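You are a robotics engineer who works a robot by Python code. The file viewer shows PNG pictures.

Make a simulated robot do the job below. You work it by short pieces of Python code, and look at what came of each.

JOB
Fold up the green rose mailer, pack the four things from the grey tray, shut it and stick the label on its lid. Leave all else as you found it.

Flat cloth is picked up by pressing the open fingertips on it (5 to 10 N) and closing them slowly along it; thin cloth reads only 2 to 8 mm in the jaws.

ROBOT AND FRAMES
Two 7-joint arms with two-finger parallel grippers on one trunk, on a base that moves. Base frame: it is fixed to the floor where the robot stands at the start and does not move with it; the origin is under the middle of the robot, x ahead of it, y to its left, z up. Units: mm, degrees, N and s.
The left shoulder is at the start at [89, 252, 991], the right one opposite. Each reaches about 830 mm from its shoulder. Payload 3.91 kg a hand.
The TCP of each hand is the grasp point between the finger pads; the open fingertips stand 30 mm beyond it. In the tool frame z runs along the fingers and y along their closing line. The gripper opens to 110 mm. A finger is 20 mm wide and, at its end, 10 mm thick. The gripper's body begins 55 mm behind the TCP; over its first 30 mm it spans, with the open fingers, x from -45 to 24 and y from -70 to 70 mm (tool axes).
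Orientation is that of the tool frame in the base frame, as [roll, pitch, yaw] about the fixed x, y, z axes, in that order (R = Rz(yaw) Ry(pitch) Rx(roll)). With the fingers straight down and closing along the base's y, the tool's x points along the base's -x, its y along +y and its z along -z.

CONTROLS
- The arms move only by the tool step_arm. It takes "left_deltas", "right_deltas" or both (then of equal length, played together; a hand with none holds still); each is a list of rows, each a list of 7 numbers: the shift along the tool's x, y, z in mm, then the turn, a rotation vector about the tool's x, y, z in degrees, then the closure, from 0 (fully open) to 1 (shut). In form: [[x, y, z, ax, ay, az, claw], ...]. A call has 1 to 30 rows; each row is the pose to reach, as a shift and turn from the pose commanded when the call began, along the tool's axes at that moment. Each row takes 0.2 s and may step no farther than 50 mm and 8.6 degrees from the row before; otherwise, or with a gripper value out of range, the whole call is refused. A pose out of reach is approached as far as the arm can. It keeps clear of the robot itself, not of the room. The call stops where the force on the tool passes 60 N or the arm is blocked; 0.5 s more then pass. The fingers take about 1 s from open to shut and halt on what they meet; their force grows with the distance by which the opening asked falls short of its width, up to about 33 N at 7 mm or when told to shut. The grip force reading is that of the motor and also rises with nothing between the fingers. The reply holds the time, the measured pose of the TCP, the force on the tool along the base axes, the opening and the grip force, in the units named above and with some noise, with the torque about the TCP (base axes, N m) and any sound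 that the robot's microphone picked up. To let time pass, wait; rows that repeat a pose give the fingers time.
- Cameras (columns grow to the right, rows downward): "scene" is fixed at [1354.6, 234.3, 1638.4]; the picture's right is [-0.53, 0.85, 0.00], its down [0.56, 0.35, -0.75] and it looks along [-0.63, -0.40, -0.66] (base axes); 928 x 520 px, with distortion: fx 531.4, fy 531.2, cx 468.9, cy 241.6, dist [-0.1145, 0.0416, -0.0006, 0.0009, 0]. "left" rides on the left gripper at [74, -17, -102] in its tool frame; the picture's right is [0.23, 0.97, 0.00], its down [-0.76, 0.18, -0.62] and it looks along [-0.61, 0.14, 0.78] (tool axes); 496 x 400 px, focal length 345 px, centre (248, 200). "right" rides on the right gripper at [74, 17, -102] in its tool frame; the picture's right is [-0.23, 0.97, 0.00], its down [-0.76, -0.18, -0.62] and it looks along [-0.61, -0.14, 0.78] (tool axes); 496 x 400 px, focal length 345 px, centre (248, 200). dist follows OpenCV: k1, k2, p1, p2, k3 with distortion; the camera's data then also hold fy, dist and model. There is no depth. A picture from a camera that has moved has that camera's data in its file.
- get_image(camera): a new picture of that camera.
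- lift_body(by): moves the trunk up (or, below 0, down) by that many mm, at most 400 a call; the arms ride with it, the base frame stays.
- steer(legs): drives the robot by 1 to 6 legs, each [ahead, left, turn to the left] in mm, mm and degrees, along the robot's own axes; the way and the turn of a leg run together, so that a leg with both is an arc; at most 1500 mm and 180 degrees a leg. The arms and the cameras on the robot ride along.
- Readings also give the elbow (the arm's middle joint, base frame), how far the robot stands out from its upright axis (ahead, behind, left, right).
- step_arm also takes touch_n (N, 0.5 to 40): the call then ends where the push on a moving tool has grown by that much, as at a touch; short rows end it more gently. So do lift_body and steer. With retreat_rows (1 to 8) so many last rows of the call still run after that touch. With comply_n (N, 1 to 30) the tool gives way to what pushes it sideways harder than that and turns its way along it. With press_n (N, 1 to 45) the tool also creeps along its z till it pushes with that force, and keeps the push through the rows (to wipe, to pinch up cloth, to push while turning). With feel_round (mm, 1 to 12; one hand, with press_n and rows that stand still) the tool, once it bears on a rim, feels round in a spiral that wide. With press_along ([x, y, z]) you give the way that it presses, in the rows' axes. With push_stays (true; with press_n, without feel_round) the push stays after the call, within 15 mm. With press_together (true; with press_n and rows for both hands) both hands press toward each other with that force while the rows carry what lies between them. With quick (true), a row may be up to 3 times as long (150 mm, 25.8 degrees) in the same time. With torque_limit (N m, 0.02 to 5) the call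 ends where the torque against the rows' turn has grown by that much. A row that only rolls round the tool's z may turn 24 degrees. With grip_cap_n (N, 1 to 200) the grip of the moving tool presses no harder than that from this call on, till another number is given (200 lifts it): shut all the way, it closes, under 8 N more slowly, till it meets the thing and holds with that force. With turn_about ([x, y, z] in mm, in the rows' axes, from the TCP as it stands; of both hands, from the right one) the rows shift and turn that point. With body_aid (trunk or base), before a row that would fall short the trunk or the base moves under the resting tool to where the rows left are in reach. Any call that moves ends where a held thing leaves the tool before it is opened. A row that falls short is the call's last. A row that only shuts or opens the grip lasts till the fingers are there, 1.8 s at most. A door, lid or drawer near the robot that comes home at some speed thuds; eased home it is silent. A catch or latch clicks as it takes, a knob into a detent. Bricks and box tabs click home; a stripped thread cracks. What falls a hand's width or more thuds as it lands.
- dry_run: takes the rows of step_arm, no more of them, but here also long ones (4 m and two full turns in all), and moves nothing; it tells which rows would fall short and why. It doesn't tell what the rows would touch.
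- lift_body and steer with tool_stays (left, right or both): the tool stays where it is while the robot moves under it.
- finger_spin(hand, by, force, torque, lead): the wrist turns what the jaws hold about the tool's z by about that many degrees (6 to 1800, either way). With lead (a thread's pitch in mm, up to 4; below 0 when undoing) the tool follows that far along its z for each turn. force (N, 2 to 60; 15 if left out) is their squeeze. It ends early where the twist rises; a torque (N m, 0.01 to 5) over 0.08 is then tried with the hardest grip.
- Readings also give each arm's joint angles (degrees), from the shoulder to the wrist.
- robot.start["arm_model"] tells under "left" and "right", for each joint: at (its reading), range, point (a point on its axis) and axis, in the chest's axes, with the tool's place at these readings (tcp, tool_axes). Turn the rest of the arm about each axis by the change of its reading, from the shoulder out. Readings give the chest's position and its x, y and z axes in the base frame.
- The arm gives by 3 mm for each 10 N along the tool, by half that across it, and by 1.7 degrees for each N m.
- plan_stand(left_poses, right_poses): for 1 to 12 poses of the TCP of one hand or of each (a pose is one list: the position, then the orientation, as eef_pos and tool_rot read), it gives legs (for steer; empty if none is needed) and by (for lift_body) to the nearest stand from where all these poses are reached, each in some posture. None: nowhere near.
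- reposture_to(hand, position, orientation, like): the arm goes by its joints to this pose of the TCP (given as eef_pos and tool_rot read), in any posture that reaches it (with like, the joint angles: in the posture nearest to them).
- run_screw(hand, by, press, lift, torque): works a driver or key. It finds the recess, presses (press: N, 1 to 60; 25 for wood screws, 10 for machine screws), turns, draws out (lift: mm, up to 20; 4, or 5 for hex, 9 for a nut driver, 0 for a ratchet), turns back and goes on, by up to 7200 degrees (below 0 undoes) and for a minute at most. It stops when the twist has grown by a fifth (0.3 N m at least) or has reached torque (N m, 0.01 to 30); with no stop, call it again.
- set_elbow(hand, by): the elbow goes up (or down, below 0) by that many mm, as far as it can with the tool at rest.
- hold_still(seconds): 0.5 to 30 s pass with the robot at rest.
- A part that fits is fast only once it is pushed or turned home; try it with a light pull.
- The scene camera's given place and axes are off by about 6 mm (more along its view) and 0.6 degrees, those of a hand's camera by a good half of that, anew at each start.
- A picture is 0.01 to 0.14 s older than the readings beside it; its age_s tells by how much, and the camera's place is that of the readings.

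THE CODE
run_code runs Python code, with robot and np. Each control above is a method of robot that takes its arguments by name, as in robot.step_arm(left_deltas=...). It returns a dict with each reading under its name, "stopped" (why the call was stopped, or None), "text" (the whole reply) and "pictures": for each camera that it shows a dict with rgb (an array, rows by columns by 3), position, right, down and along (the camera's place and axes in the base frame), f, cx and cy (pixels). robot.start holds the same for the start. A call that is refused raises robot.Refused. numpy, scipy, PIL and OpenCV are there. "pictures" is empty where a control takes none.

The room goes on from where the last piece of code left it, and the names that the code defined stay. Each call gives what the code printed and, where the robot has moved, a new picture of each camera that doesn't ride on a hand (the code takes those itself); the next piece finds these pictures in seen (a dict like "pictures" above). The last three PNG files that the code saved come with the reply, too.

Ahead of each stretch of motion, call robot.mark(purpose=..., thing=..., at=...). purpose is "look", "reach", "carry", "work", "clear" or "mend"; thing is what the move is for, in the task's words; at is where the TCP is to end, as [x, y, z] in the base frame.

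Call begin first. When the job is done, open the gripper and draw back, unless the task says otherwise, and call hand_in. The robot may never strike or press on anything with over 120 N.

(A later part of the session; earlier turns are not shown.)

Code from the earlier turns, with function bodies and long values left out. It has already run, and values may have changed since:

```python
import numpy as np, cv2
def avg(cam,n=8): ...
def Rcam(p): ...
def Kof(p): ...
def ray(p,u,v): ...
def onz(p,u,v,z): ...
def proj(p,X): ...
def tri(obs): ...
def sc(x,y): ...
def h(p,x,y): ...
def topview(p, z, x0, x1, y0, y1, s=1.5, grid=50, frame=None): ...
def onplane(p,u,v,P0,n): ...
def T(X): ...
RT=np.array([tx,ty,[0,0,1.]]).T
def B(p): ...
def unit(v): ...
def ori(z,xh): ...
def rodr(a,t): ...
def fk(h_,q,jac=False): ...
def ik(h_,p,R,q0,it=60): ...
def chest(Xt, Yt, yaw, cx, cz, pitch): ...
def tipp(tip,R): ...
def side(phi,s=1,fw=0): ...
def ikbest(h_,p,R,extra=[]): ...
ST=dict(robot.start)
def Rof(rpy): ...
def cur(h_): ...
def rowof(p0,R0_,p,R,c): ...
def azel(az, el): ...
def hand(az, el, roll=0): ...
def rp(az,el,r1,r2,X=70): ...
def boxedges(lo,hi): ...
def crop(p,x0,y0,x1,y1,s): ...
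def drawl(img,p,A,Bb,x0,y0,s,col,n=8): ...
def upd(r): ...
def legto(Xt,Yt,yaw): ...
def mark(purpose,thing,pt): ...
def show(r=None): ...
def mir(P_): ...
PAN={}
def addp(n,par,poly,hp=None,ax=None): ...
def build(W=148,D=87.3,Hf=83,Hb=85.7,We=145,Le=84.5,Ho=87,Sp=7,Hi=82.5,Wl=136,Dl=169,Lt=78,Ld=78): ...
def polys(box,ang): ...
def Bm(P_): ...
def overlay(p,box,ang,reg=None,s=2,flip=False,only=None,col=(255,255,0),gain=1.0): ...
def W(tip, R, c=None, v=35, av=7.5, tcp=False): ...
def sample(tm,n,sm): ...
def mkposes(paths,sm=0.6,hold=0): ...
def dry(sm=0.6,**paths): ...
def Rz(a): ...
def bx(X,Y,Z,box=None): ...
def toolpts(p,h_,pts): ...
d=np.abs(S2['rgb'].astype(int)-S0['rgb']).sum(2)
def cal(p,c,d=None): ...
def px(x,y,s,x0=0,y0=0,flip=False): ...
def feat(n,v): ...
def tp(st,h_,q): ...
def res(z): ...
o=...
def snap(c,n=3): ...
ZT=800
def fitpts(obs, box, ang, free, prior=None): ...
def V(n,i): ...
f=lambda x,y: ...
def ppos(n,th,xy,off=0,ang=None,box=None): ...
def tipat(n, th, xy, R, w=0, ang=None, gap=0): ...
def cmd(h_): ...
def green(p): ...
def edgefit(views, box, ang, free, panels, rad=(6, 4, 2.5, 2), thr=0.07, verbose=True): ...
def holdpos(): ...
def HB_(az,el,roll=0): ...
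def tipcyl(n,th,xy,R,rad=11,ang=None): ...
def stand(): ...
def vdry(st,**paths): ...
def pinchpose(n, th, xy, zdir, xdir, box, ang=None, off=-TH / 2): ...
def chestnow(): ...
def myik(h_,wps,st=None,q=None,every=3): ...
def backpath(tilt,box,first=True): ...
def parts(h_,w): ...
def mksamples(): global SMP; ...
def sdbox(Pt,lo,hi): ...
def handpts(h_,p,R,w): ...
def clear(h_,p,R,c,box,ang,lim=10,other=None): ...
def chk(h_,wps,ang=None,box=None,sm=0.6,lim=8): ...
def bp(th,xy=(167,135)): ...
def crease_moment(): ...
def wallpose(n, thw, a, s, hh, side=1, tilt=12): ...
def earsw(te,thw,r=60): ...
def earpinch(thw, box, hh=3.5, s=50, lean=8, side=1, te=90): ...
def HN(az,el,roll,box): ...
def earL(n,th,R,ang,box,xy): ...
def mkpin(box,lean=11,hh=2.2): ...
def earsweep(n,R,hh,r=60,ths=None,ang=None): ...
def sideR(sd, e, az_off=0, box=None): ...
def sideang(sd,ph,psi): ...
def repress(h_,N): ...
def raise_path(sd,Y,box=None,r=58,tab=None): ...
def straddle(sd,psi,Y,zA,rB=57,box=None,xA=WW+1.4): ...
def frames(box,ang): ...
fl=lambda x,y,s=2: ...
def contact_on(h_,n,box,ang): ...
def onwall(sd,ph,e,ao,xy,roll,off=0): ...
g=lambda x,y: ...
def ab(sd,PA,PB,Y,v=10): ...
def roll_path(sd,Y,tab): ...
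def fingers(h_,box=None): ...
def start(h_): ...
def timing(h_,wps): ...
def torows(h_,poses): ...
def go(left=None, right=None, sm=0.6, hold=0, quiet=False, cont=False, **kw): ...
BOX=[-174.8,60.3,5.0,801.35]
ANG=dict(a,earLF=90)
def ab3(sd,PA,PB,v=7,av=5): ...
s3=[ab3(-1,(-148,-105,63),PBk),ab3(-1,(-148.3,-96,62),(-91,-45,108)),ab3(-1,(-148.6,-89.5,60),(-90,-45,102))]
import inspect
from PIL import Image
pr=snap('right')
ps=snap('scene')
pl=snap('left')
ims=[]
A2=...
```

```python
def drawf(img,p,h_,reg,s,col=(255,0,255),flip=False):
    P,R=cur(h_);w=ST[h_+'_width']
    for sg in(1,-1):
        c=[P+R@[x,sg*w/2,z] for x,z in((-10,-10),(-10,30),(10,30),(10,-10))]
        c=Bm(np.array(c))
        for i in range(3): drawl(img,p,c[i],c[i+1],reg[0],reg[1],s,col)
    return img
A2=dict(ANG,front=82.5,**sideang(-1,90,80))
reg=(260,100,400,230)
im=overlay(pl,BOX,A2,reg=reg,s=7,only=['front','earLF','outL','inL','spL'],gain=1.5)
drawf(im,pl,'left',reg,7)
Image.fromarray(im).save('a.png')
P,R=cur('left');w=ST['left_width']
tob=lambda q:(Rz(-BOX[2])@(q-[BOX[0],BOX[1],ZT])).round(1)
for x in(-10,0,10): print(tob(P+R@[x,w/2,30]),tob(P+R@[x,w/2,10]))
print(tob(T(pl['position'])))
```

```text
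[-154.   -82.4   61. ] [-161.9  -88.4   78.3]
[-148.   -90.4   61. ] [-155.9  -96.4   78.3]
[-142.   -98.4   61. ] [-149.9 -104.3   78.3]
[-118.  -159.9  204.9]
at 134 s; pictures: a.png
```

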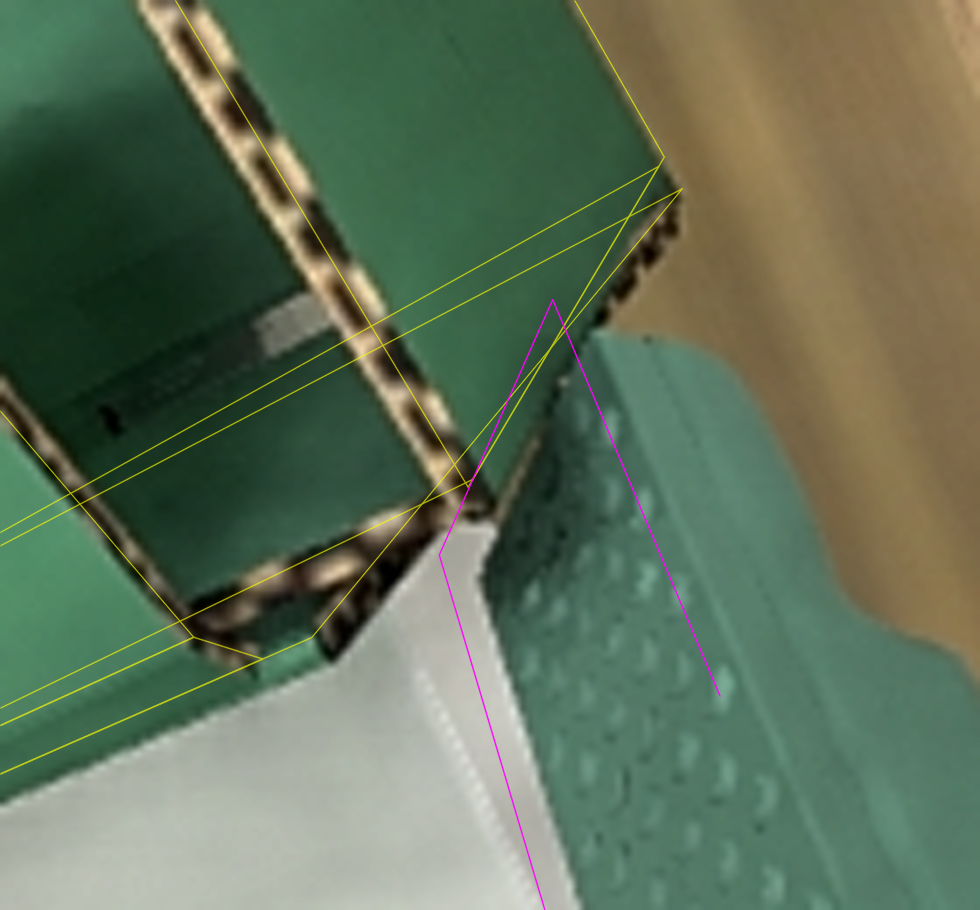

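```python
s4=[ab3(-1,(-146.3,-87,59),(-87.5,-45,95)),ab3(-1,(-146.3,-86.7,58),(-85,-45,74))]
if dry(left=s4):
    mark('work','mailer: left inner wall rolled in',s4[-1]['p'])
    r=go(left=s4,cont=True,hold=1)
    print(fingers('left'))
    pl=snap('left')
    A2=dict(ANG,front=89,**sideang(-1,90,110))
    im=overlay(pl,BOX,A2,s=2,gain=1.4);drawf(im,pl,'left',(0,0),2)
    Image.fromarray(im).save('a.png')
```

```text
dry 4 every row is in reach
left tcp [-291.2  -21.3  896.6] tip [-286.5  -17.5   67.2] z [ 0.16  0.13 -0.98] F [-3.7 -3.7  3.1] w 76.4 g 2.5 q [118  37 -64 114 -92 102 -68]
right tcp [-35.5 106.2 834.1] tip [-36.  111.5   4.6] z [-0.01  0.18 -0.98] F [ 4.   2.5 29.9] w 2.3 g 32.8 q [ 140   26 -104   88  -86   77 -122]
t 135.3 ['right_still pressing with: 30', "left joints allow a turn about the tool's z of: [100.0, -240.0]"]
[array([-149.1,  -88.7,   59.5]), array([-87.1, -46.9,  74.9])]
at 135 s; pictures: scene, a.png
```

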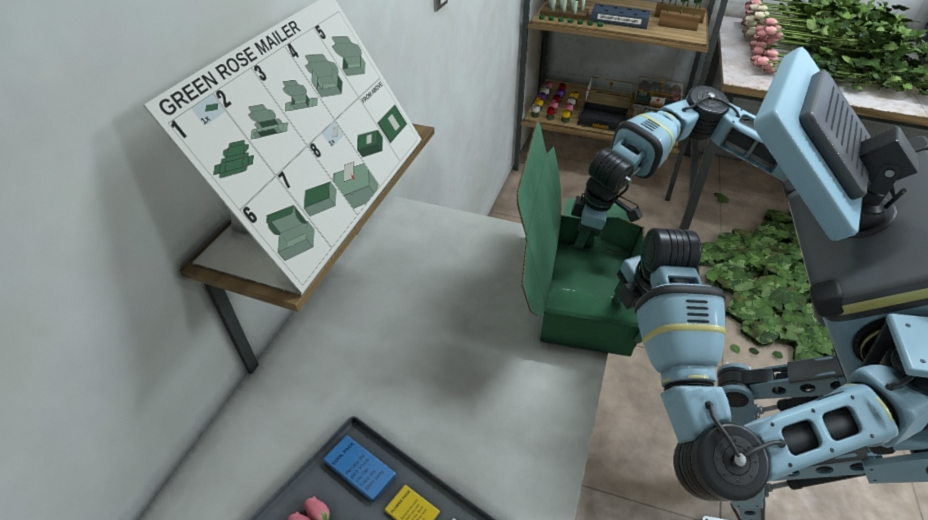

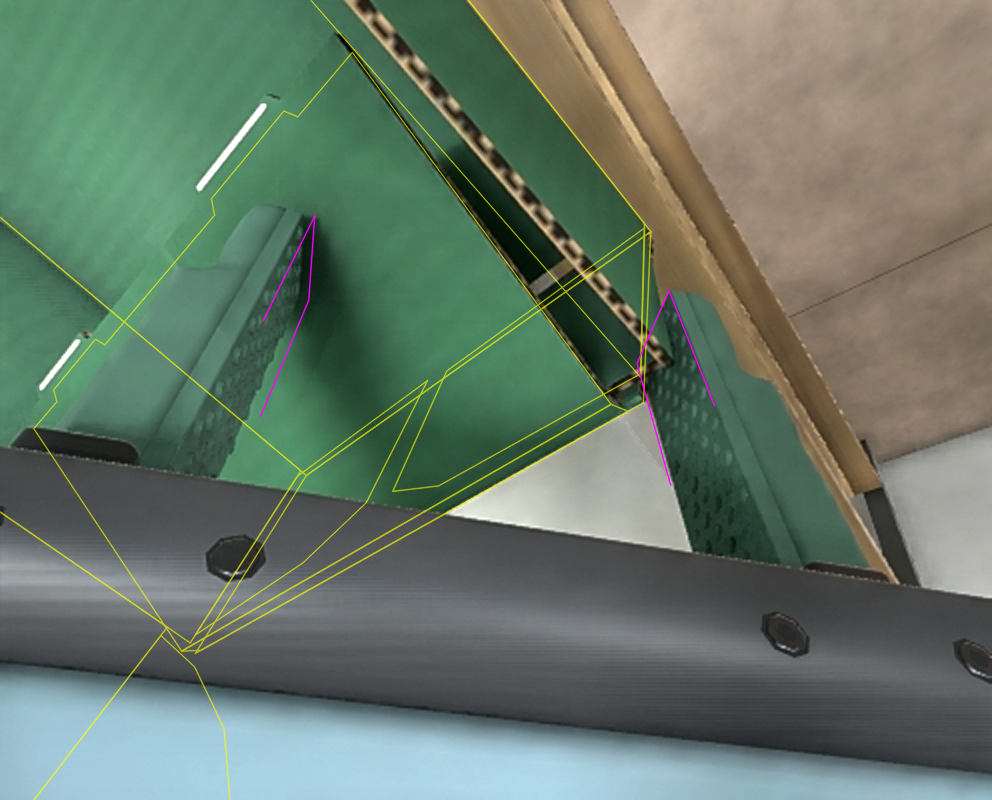

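```python
reg=(270,100,380,230)
A2=dict(ANG,front=84,**sideang(-1,90,105))
im=overlay(pl,BOX,A2,reg=reg,s=6,only=['front','earLF','outL','inL','spL'],gain=1.8)
drawf(im,pl,'left',reg,6)
im2=overlay(pl,None,A2,reg=reg,s=6,gain=1.8)
Image.fromarray(np.hstack([im,im2])).save('a.png')
P,R=cur('left');w=ST['left_width']
for x in(-10,0,10): print(tob(P+R@[x,w/2,30]),tob(P+R@[x,w/2,6]))
print(ST['left_ft_torque'] if 'left_ft_torque' in ST else [k for k in ST])
```

```text
[-154.7  -80.4   59.5] [-158.7  -83.1   83. ]
[-149.1  -88.7   59.5] [-153.1  -91.4   83. ]
[-143.5  -97.    59.5] [-147.5  -99.7   83. ]
[0.07, -0.1, 0.04]
at 135 s; pictures: a.png
```

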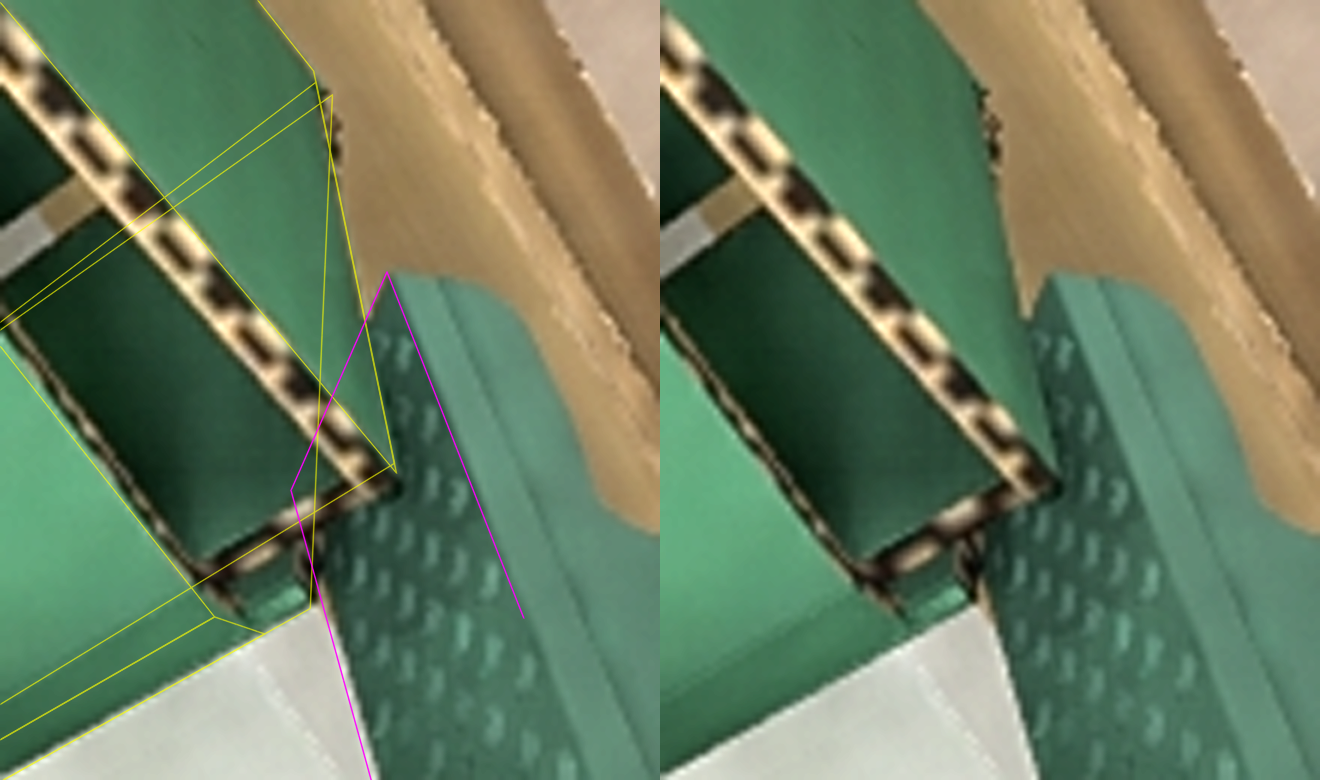

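```python
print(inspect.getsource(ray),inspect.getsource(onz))
def rayb(p,uv):
    o=T(np.array(p['position']));d=RT.T@np.ravel(ray(p,uv) if not isinstance(ray(p,uv),tuple) else ray(p,uv)[1]);return o,d
uv=(270+402/6-.5,100+487/6-.5)
o,d=rayb(pl,uv)
print(tob(o))
for z in(78,82,84.5,88):
    q=o+d*(ZT+z-o[2])/d[2];print(z,tob(q),(R.T@(q-P)-[0,w/2,30]).round(1))
for nm,u_ in (('tipcorner',(387,272)),('outerwall top',(312,600)),('bottom',(325,90))):
  o,d=rayb(pl,(270+u_[0]/6-.5,100+u_[1]/6-.5))
  for z in({'tipcorner':(59.5,),'outerwall top':(88.5,),'bottom':(1.3,)}[nm]):
    q=o+d*(ZT+z-o[2])/d[2];print(nm,z,tob(q),(R.T@(q-P)-[0,w/2,30]).round(1))
```

```text
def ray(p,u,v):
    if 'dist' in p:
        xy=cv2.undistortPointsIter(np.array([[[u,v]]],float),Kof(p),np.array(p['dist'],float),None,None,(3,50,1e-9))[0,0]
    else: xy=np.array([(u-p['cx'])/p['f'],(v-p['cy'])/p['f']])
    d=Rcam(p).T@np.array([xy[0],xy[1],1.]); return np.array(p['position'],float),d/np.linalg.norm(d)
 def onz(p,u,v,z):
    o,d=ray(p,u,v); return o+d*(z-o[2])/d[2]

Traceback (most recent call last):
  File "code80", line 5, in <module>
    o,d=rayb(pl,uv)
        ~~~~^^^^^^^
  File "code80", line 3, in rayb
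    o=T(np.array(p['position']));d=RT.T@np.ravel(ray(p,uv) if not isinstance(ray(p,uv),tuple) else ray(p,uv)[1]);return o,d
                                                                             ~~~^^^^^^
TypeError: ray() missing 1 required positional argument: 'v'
at 135 s; pictures: none, as the robot has not moved
```

```python
def rayb(p,uv):
    o,d=ray(p,*uv);return T(o),RT.T@d
uv=(270+402/6-.5,100+487/6-.5)
o,d=rayb(pl,uv)
print(tob(o))
for z in(78,82,84.5,88):
    q=o+d*(ZT+z-o[2])/d[2];print(z,tob(q),(R.T@(q-P)-[0,w/2,30]).round(1))
for nm,u_ in (('tipcorner',(387,272)),('outerwall top',(312,600)),('bottom',(325,90))):
  o,d=rayb(pl,(270+u_[0]/6-.5,100+u_[1]/6-.5))
  for z in({'tipcorner':(59.5,),'outerwall top':(88.5,),'bottom':(1.3,)}[nm]):
    q=o+d*(ZT+z-o[2])/d[2];print(nm,z,tob(q),(R.T@(q-P)-[0,w/2,30]).round(1))
```

```text
[ -85.8 -136.   200.2]
78 [-149.7  -93.9   78. ] [  3.9  -0.4 -18.8]
82 [-147.6  -95.2   82. ] [  6.2  -2.2 -22.5]
84.5 [-146.3  -96.1   84.5] [  7.7  -3.3 -24.8]
88 [-144.5  -97.3   88. ] [  9.7  -4.8 -28.1]
tipcorner 59.5 [-143.6  -97.    59.5] [10.  0.  0.]
outerwall top 88.5 [-148.1  -88.1   88.5] [  0.1  -7.1 -28.1]
bottom 1.3 [-147.7  -87.3    1.3] [-0.3  9.8 57.4]
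at 135 s; pictures: none, as the robot has not moved
```

```python
s5=[ab3(-1,(-146.6,-86.8,56),(-85,-35,58)),ab3(-1,(-146.8,-86.8,45),(-94,-31,45))]
if dry(left=s5):
    mark('work','mailer: left inner wall rolled in',s5[-1]['p'])
    r=go(left=s5,cont=True,hold=1)
    print(fingers('left'))
    pl=snap('left')
    A2=dict(ANG,front=87,**sideang(-1,90,140))
    im=overlay(pl,BOX,A2,s=2,gain=1.4);drawf(im,pl,'left',(0,0),2)
    Image.fromarray(im).save('a.png')
```

```text
dry 5 every row is in reach
left tcp [-290.7  -11.1  876.9] tip [-290.9  -11.1   46.9] z [-0.01  0.   -1.  ] F [-2.1 -6.2  5.2] w 78.1 g 3.8 q [127  33 -78 105 -86 102 -58]
right tcp [-35.6 106.3 834.1] tip [-36.  111.6   4.6] z [-0.01  0.18 -0.98] F [ 3.6  4.5 30.3] w 2.3 g 33.1 q [ 140   26 -104   88  -86   77 -122]
t 136.6 ['right_still pressing with: 30', "left joints allow a turn about the tool's z of: [110.0, -230.0]"]
[array([-149. ,  -89.1,   47. ]), array([-94.7, -32.9,  46.8])]
at 137 s; pictures: scene, a.png
```

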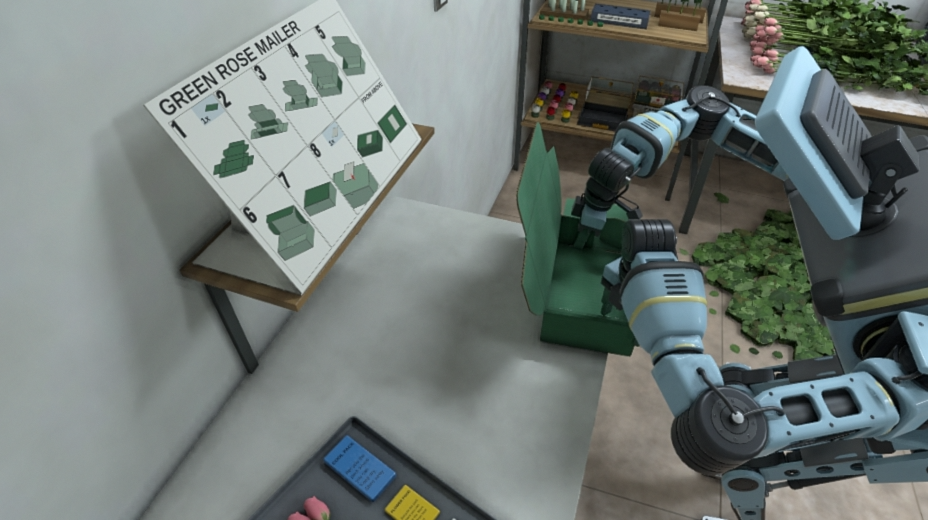

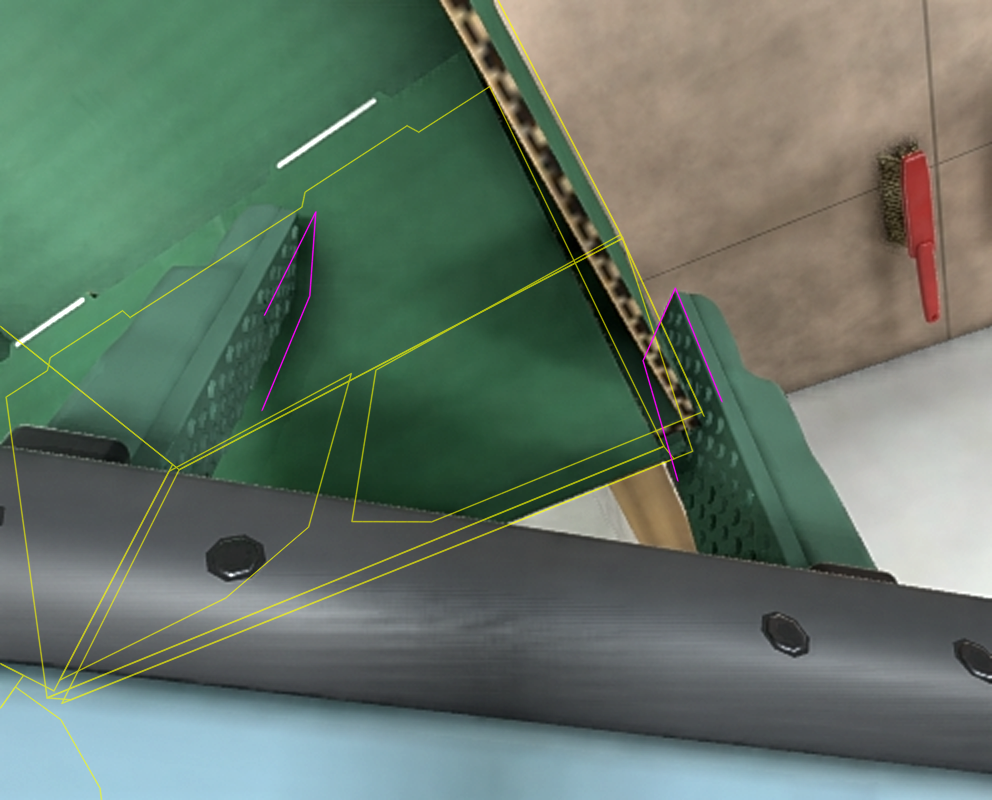

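```python
obs=[(pl,'inL',(-327.6,-60),(375/2,100/2)),(pl,'inL',(-327.6,-31),(278/2,167/2)),(pl,'inL',(-327.6,31),(83/2,299/2)),(pl,'inL',(-327.6,60),(16/2,345/2))]
for sp in(40,55,70):
    fitpts(obs,BOX,dict(A2,spL=sp),['outL','inL'])
    fitpts(obs,BOX,dict(A2,spL=sp),['inL','y'])
reg=(200,150,380,270)
Image.fromarray(np.hstack([overlay(pl,BOX,A2,reg=reg,s=4,gain=2,only=['outL','spL','inL','front']),overlay(pl,None,A2,reg=reg,s=4,gain=2)])).save('a.png')
```

```text
{'outL': 94.2, 'inL': 93.0} res [3.1 1.3 2.3 1.1]
{'inL': 90.2, 'y': 56.3} res [8.5 3.3 3.4 6.1]
{'outL': 92.9, 'inL': 78.4} res [3.1 1.3 2.3 1.1]
{'inL': 76.3, 'y': 57.4} res [6.7 2.2 1.6 4.1]
{'outL': 91.6, 'inL': 63.4} res [3.1 1.3 2.3 1.1]
{'inL': 62.3, 'y': 58.8} res [4.9 1.8 1.2 2.7]
at 137 s; pictures: a.png
```

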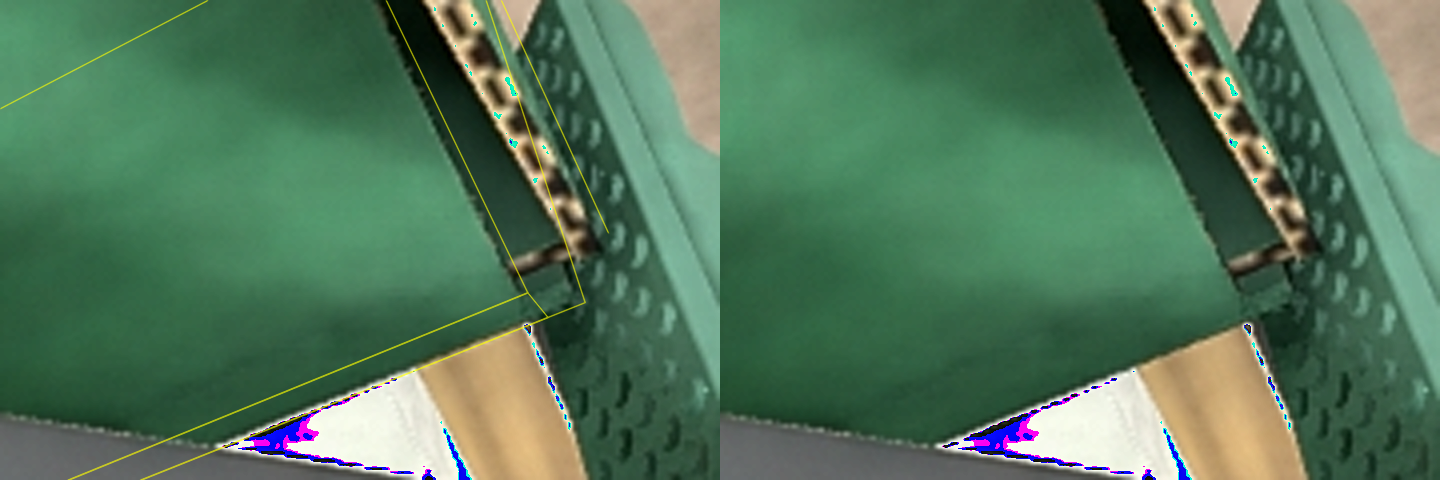

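```python
s6=[ab3(-1,(-147,-87,36),(-107,-35,36)),ab3(-1,(-147.2,-87.2,32),(-122,-44,32))]
if dry(left=s6):
    mark('work','mailer: left inner wall rolled in',s6[-1]['p'])
    r=go(left=s6,cont=True,hold=1)
    print(fingers('left'))
    pl=snap('left')
    A2=dict(ANG,front=88,**sideang(-1,90,165))
    im=overlay(pl,BOX,A2,s=2,gain=1.4);drawf(im,pl,'left',(0,0),2)
    Image.fromarray(im).save('a.png')
```

```text
dry 5 every row is in reach
left tcp [-299.8  -15.3  865.9] tip [-299.6  -15.1   35.9] z [ 0.01  0.01 -1.  ] F [ 4.3 -1.1 10.8] w 51.5 g 4.3 q [125  36 -78 108 -87 101 -46]
right tcp [-34.7 106.7 834.1] tip [-35.2 112.    4.6] z [-0.01  0.18 -0.98] F [ 3.3  4.  30. ] w 2.3 g 33.2 q [ 140   26 -105   88  -86   77 -121]
t 137.8 ['right_still pressing with: 30', "left joints allow a turn about the tool's z of: [120.0, -220.0]"]
[array([-144.2,  -86.2,   35.6]), array([-117.5,  -42.2,   36.2])]
at 138 s; pictures: scene, a.png
```

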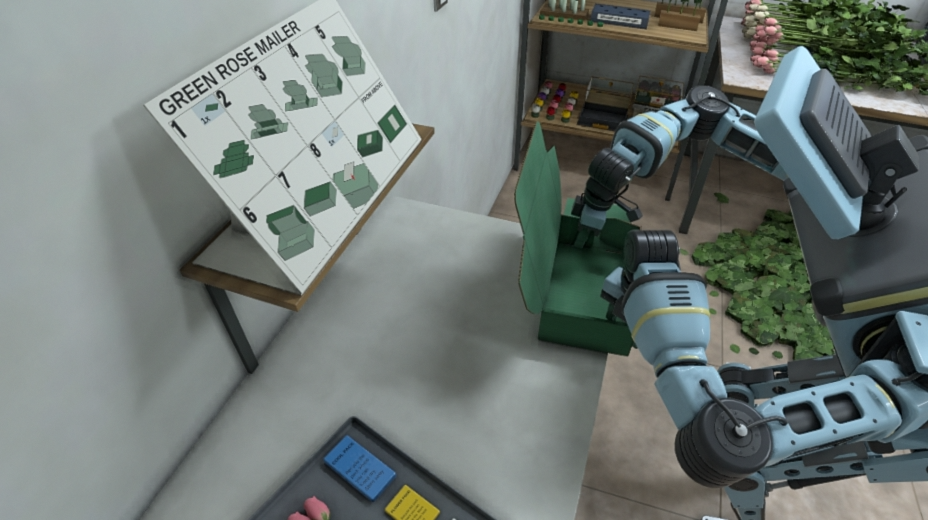

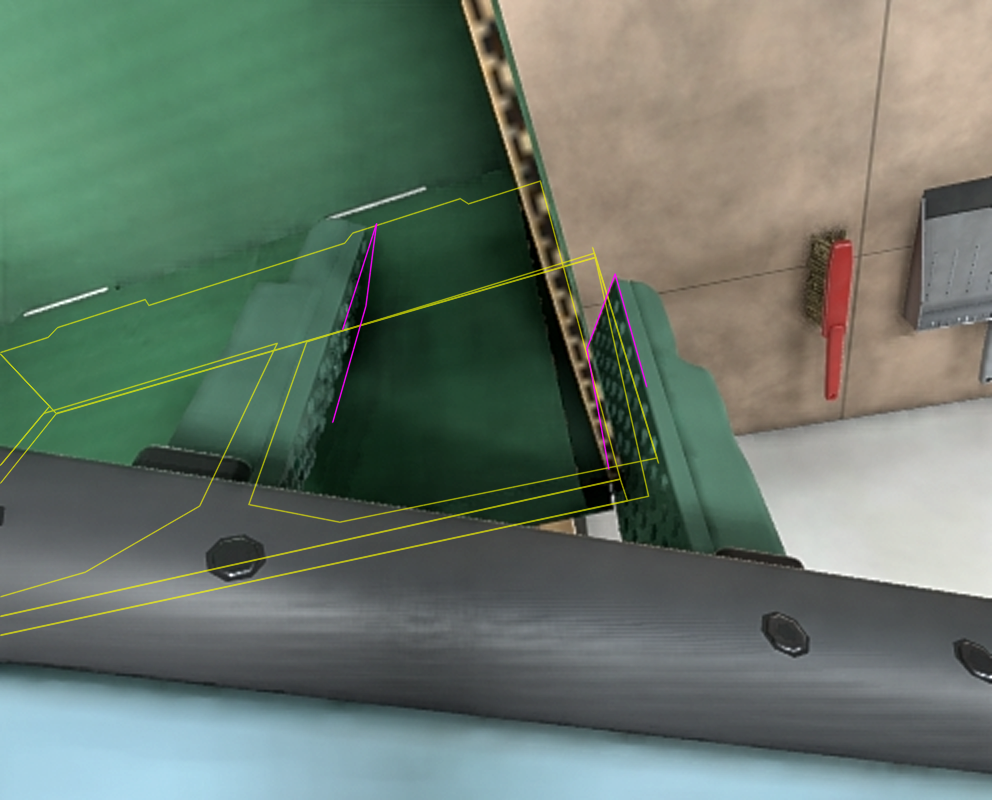

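```python
ps=snap('scene');pr=snap('right')
reg=(220,170,360,300)
Image.fromarray(np.hstack([overlay(pl,BOX,A2,reg=reg,s=5,gain=1.6,only=['outL','spL','inL','front']),overlay(pl,None,A2,reg=reg,s=5,gain=1.6)])).save('a.png')
reg=(500,110,680,370)
Image.fromarray(np.hstack([overlay(ps,BOX,A2,reg=reg,s=4,gain=1.6),overlay(ps,None,A2,reg=reg,s=4,gain=1.6)])).save('b.png')
Image.fromarray(overlay(pr,BOX,A2,s=2,flip=True)).save('c.png')
```

```text
at 138 s; pictures: a.png, b.png, c.png
```

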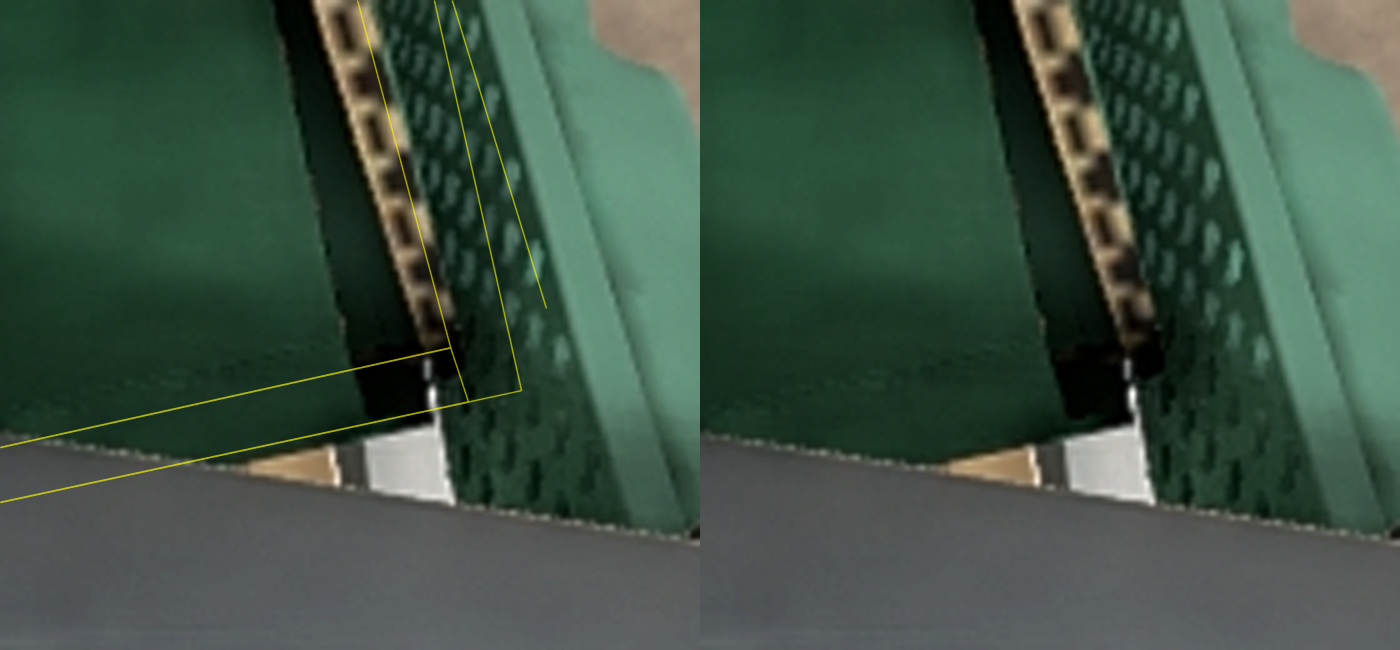

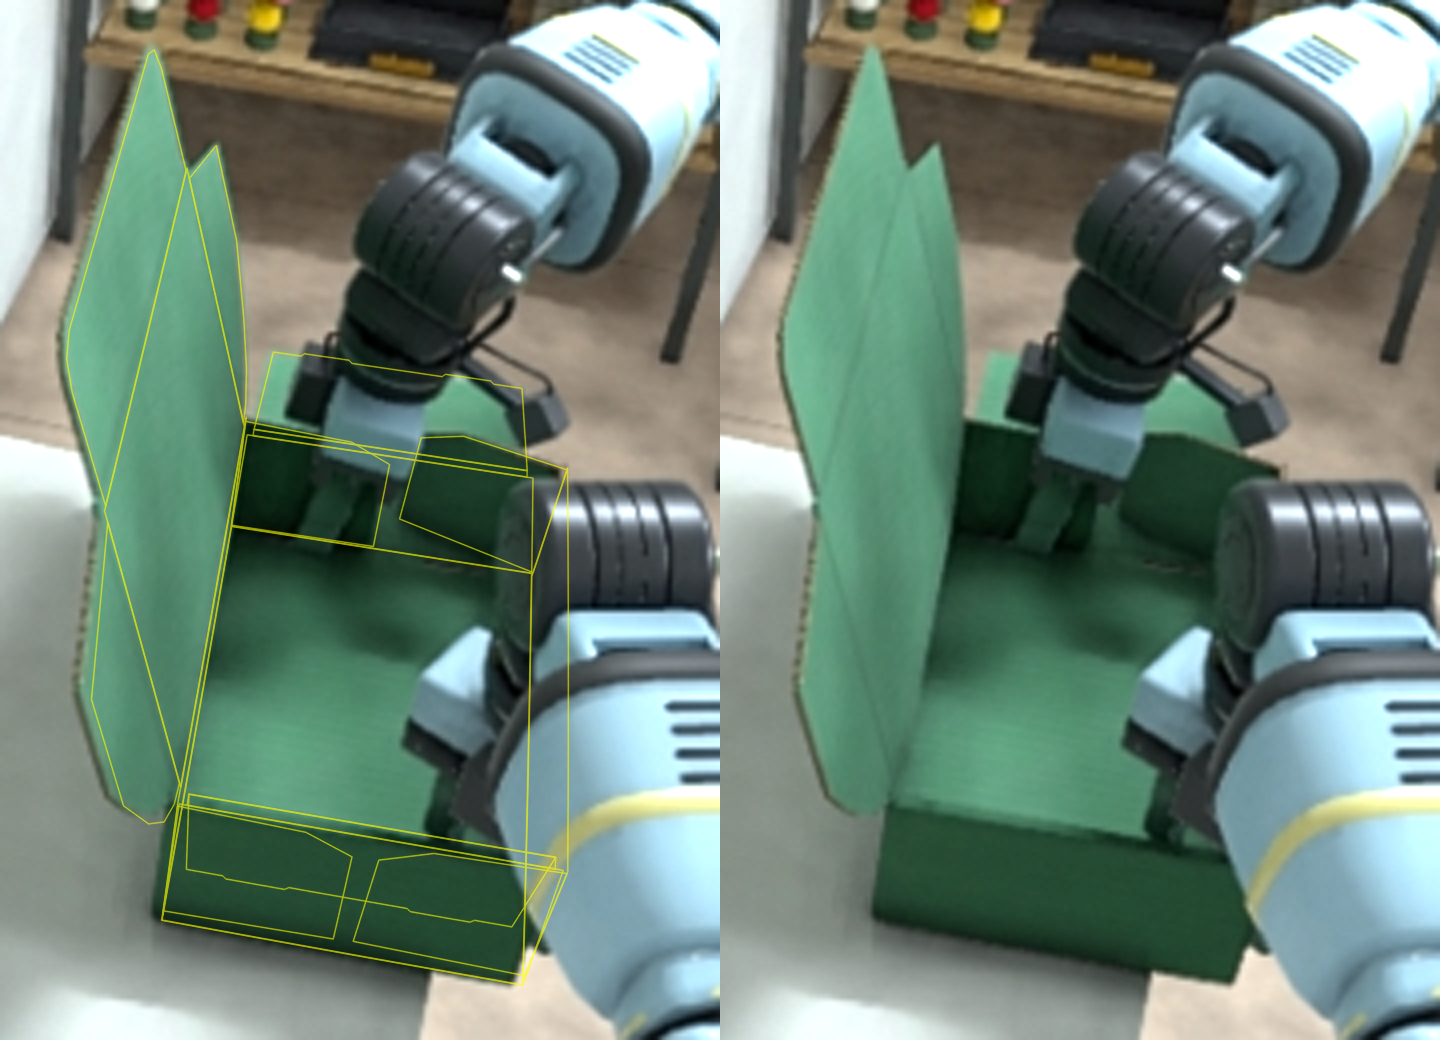

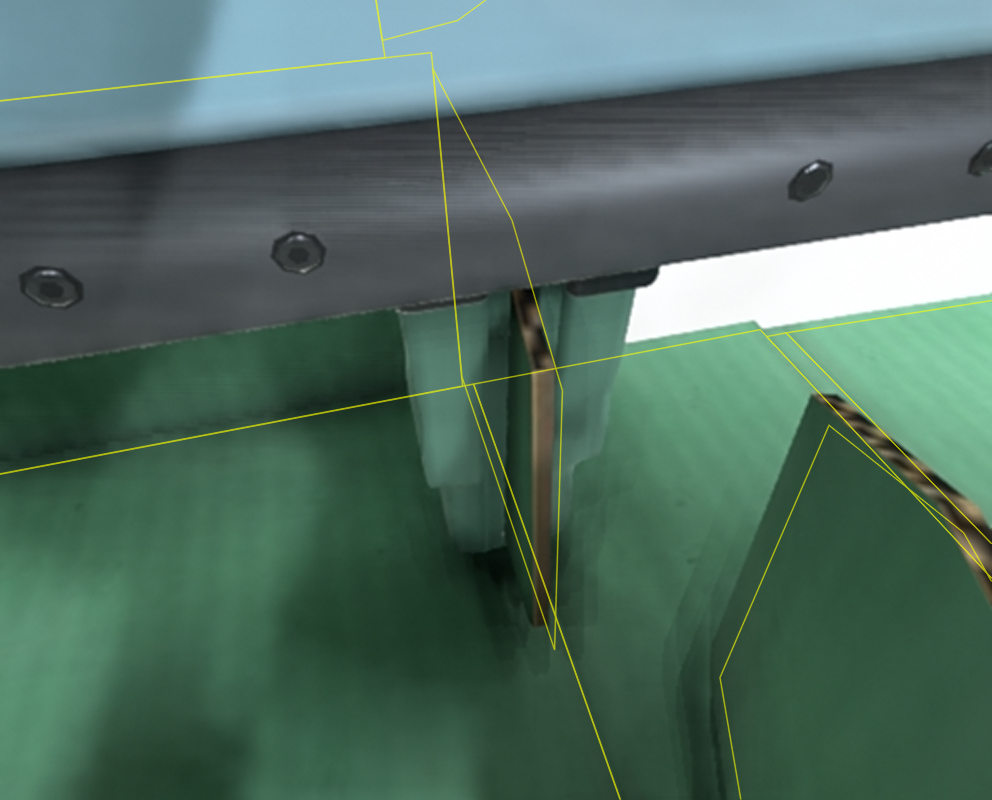

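```python
obs=[(pl,'inL',(-327.6,-60),(425/2,188/2)),(pl,'inL',(-327.6,-31),(330/2,218/2)),(pl,'inL',(-327.6,31),(107/2,290/2)),(pl,'inL',(-327.6,60),(25/2,315/2)),
 (pl,'front',(-145.4,-170.9),(220+445/5,170+355/5)),(pl,'outL',(-235.7,-87.6),(220+430/5,170+418/5)),(pl,'spL',(-242,-84),(220+350/5,170+350/5)),(pl,'base',(-148.5,-87.6),(583/2,255/2)),
 (ps,'base',(-148.5,87.6),(500+155/4,110+915/4)),(ps,'base',(-148.5,-87.6),(500+513/4,110+982/4))]
b_,a_=fitpts(obs,BOX,dict(A2),['x','y','yaw','outL','inL','front'])
b2,a2=edgefit([ps,pr],b_,a_,['x','y','yaw','lid'],['lid','tuck','dustL','dustR','inR','outR'])
BX2=[-174.8,62.5,4.0,801.35]
b3,a3=fitpts(obs,BX2,dict(A2),['x','y','outL','inL','front'])
print(fingers('left',b3))
im=overlay(pl,b3,a3,s=2,gain=1.6);drawf(im,pl,'left',(0,0),2)
Image.fromarray(im).save('a.png')
```

```text
{'x': -176.5, 'y': 64.8, 'yaw': 4.5, 'outL': 91.9, 'inL': 77.8, 'front': 88.9} res [2.4 4.4 2.3 1.1 1.  3.9 1.4 7.1 1.8 1.2]
{'x': -172.9, 'y': 65.6, 'yaw': 4.2, 'lid': -15.1} rms 0.51 {'lid': 1, 'tuck': 28, 'dustL': 16, 'dustR': 16, 'inR': 21, 'outR': 9}
{'x': -175.7, 'y': 63.6, 'outL': 91.8, 'inL': 78.4, 'front': 88.9} res [3.4 3.5 2.6 1.1 0.8 3.7 1.5 7.3 1.7 1.2]
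[array([-142.1,  -92.1,   35.6]), array([-116.1,  -47.6,   36.2])]
at 138 s; pictures: a.png
```

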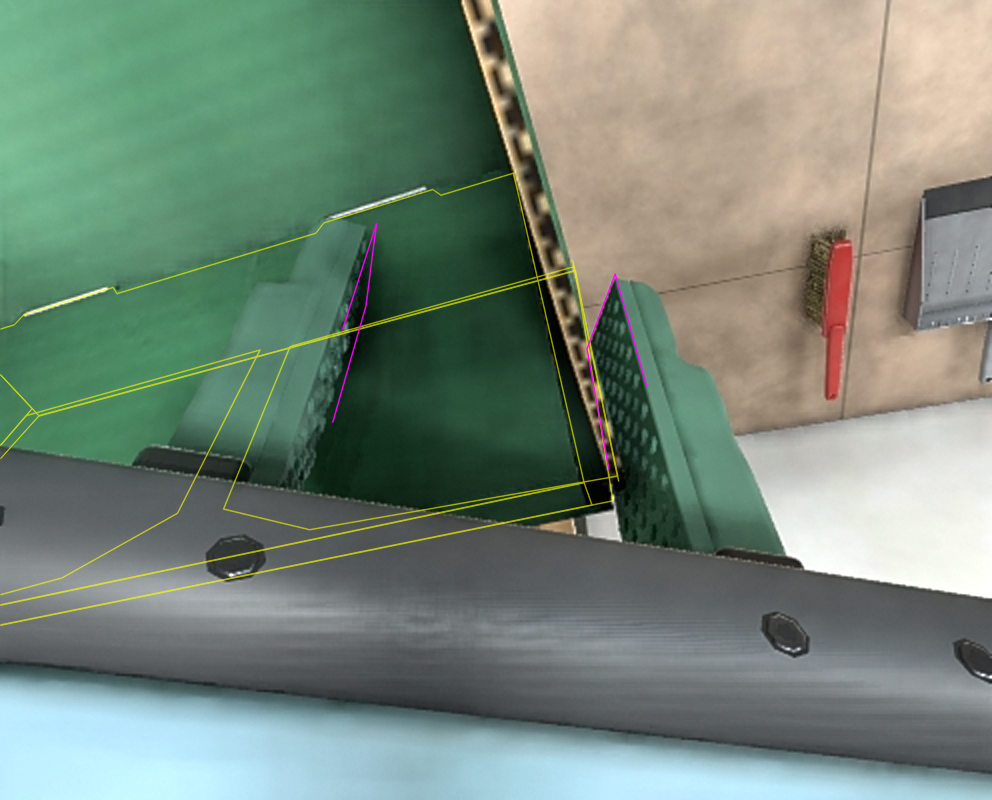

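```python
BOX=[-175.2,63.8,4.1,801.35];ANG.update(front=88,outL=91,spL=82,inL=79)
s7=[ab3(-1,(-154,-90,33),(-119,-52,33),v=9,av=7),ab3(-1,(-158.5,-80,33),(-120.5,-53,33),v=9,av=7),ab3(-1,(-156.5,-63,33),(-123.5,-52,33),v=9,av=7),ab3(-1,(-152,-47,33),(-128,-47,33),v=9,av=7)]
if dry(left=s7):
    mark('work','mailer: left inner wall pressed against the ears',s7[-1]['p'])
    r=go(left=s7,cont=True,hold=1)
    print(fingers('left'))
    pl=snap('left')
    A2=dict(ANG,front=86,**sideang(-1,90,167))
    im=overlay(pl,BOX,A2,s=2,gain=1.4);drawf(im,pl,'left',(0,0),2)
    Image.fromarray(im).save('a.png')
```

```text
dry 9 every row is in reach
left tcp [-315.2    3.7  863.5] tip [-315.3    3.4   33.5] z [-0.   -0.01 -1.  ] F [-16.3 -11.7   3.9] w 26.4 g 16.2 q [ 125   36  -78  103  -88  102 -110]
right tcp [-33.  109.5 834. ] tip [-33.1 114.7   4.5] z [-0.    0.17 -0.98] F [ 8.7  7.4 28.9] w 3.8 g 32.7 q [ 140   26 -105   87  -86   77 -120]
t 140.0 ['right_still pressing with: 30', "left joints allow a turn about the tool's z of: [60.0, -280.0]"]
[array([-157.2,  -50.2,   33.5]), array([-130.8,  -50.3,   33.5])]
at 140 s; pictures: scene, a.png
```

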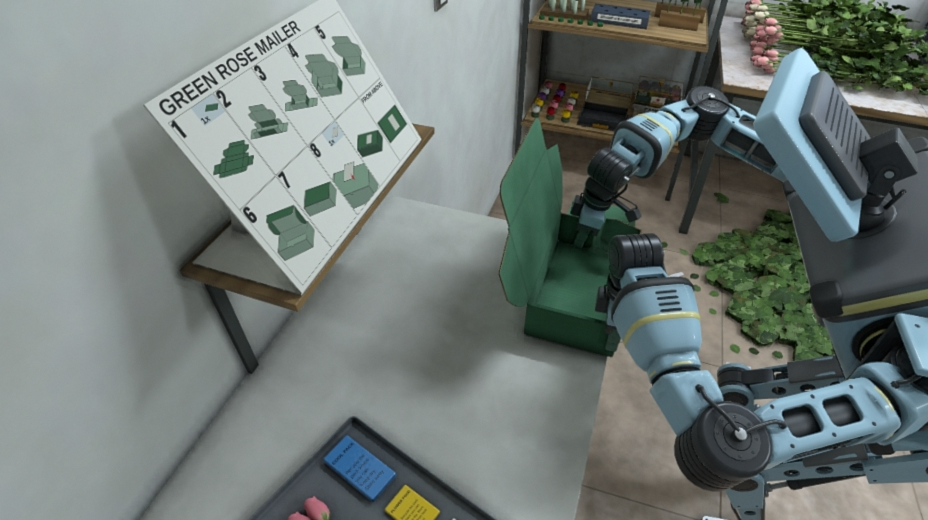

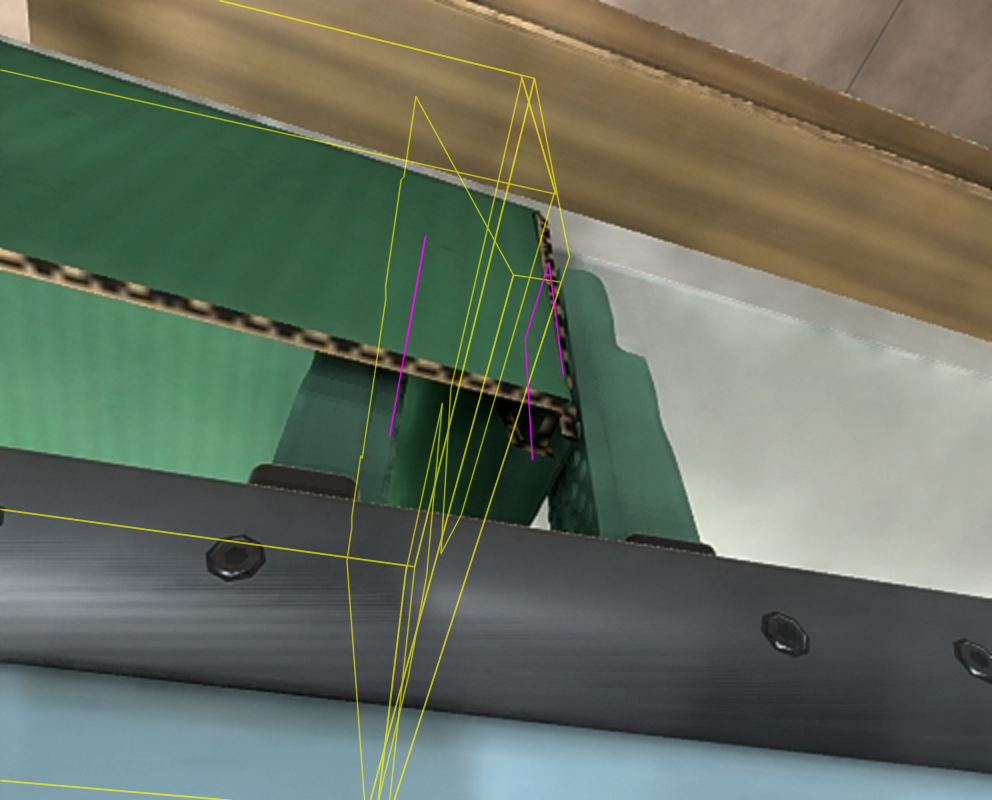

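```python
ps=snap('scene');pr=snap('right')
b0=[-176,77,-2,801.35]
b2,a2=edgefit([ps,pr],b0,dict(A2),['x','y','yaw','lid'],['lid','tuck','dustL','dustR','inR','outR'],rad=(10,6,4,2.5,2))
reg=(480,110,680,370)
Image.fromarray(np.hstack([overlay(ps,b2,a2,reg=reg,s=4,gain=1.6),overlay(ps,None,A2,reg=reg,s=4,gain=1.6)])).save('b.png')
reg=(190,90,330,280)
im=overlay(pl,b2,a2,reg=reg,s=5,gain=1.8,only=['outL','spL','inL','front']);drawf(im,pl,'left',reg,5)
Image.fromarray(np.hstack([im,overlay(pl,None,A2,reg=reg,s=5,gain=1.8)])).save('a.png')
Image.fromarray(overlay(pr,b2,a2,s=2,flip=True)).save('c.png')
print(fingers('left',b2),ST['left_ft_torque'],ST['right_ft_torque'])
```

```text
{'x': -174.4, 'y': 80.4, 'yaw': -1.2, 'lid': -15.4} rms 0.3 {'tuck': 29, 'dustL': 17, 'dustR': 19, 'inR': 13, 'outR': 6}
[array([-152.3,  -81.3,   33.5]), array([-126.1,  -78.9,   33.5])] [-0.04, 0.15, -0.09] [-0.14, 0.48, -0.96]
at 140 s; pictures: b.png, a.png, c.png
```

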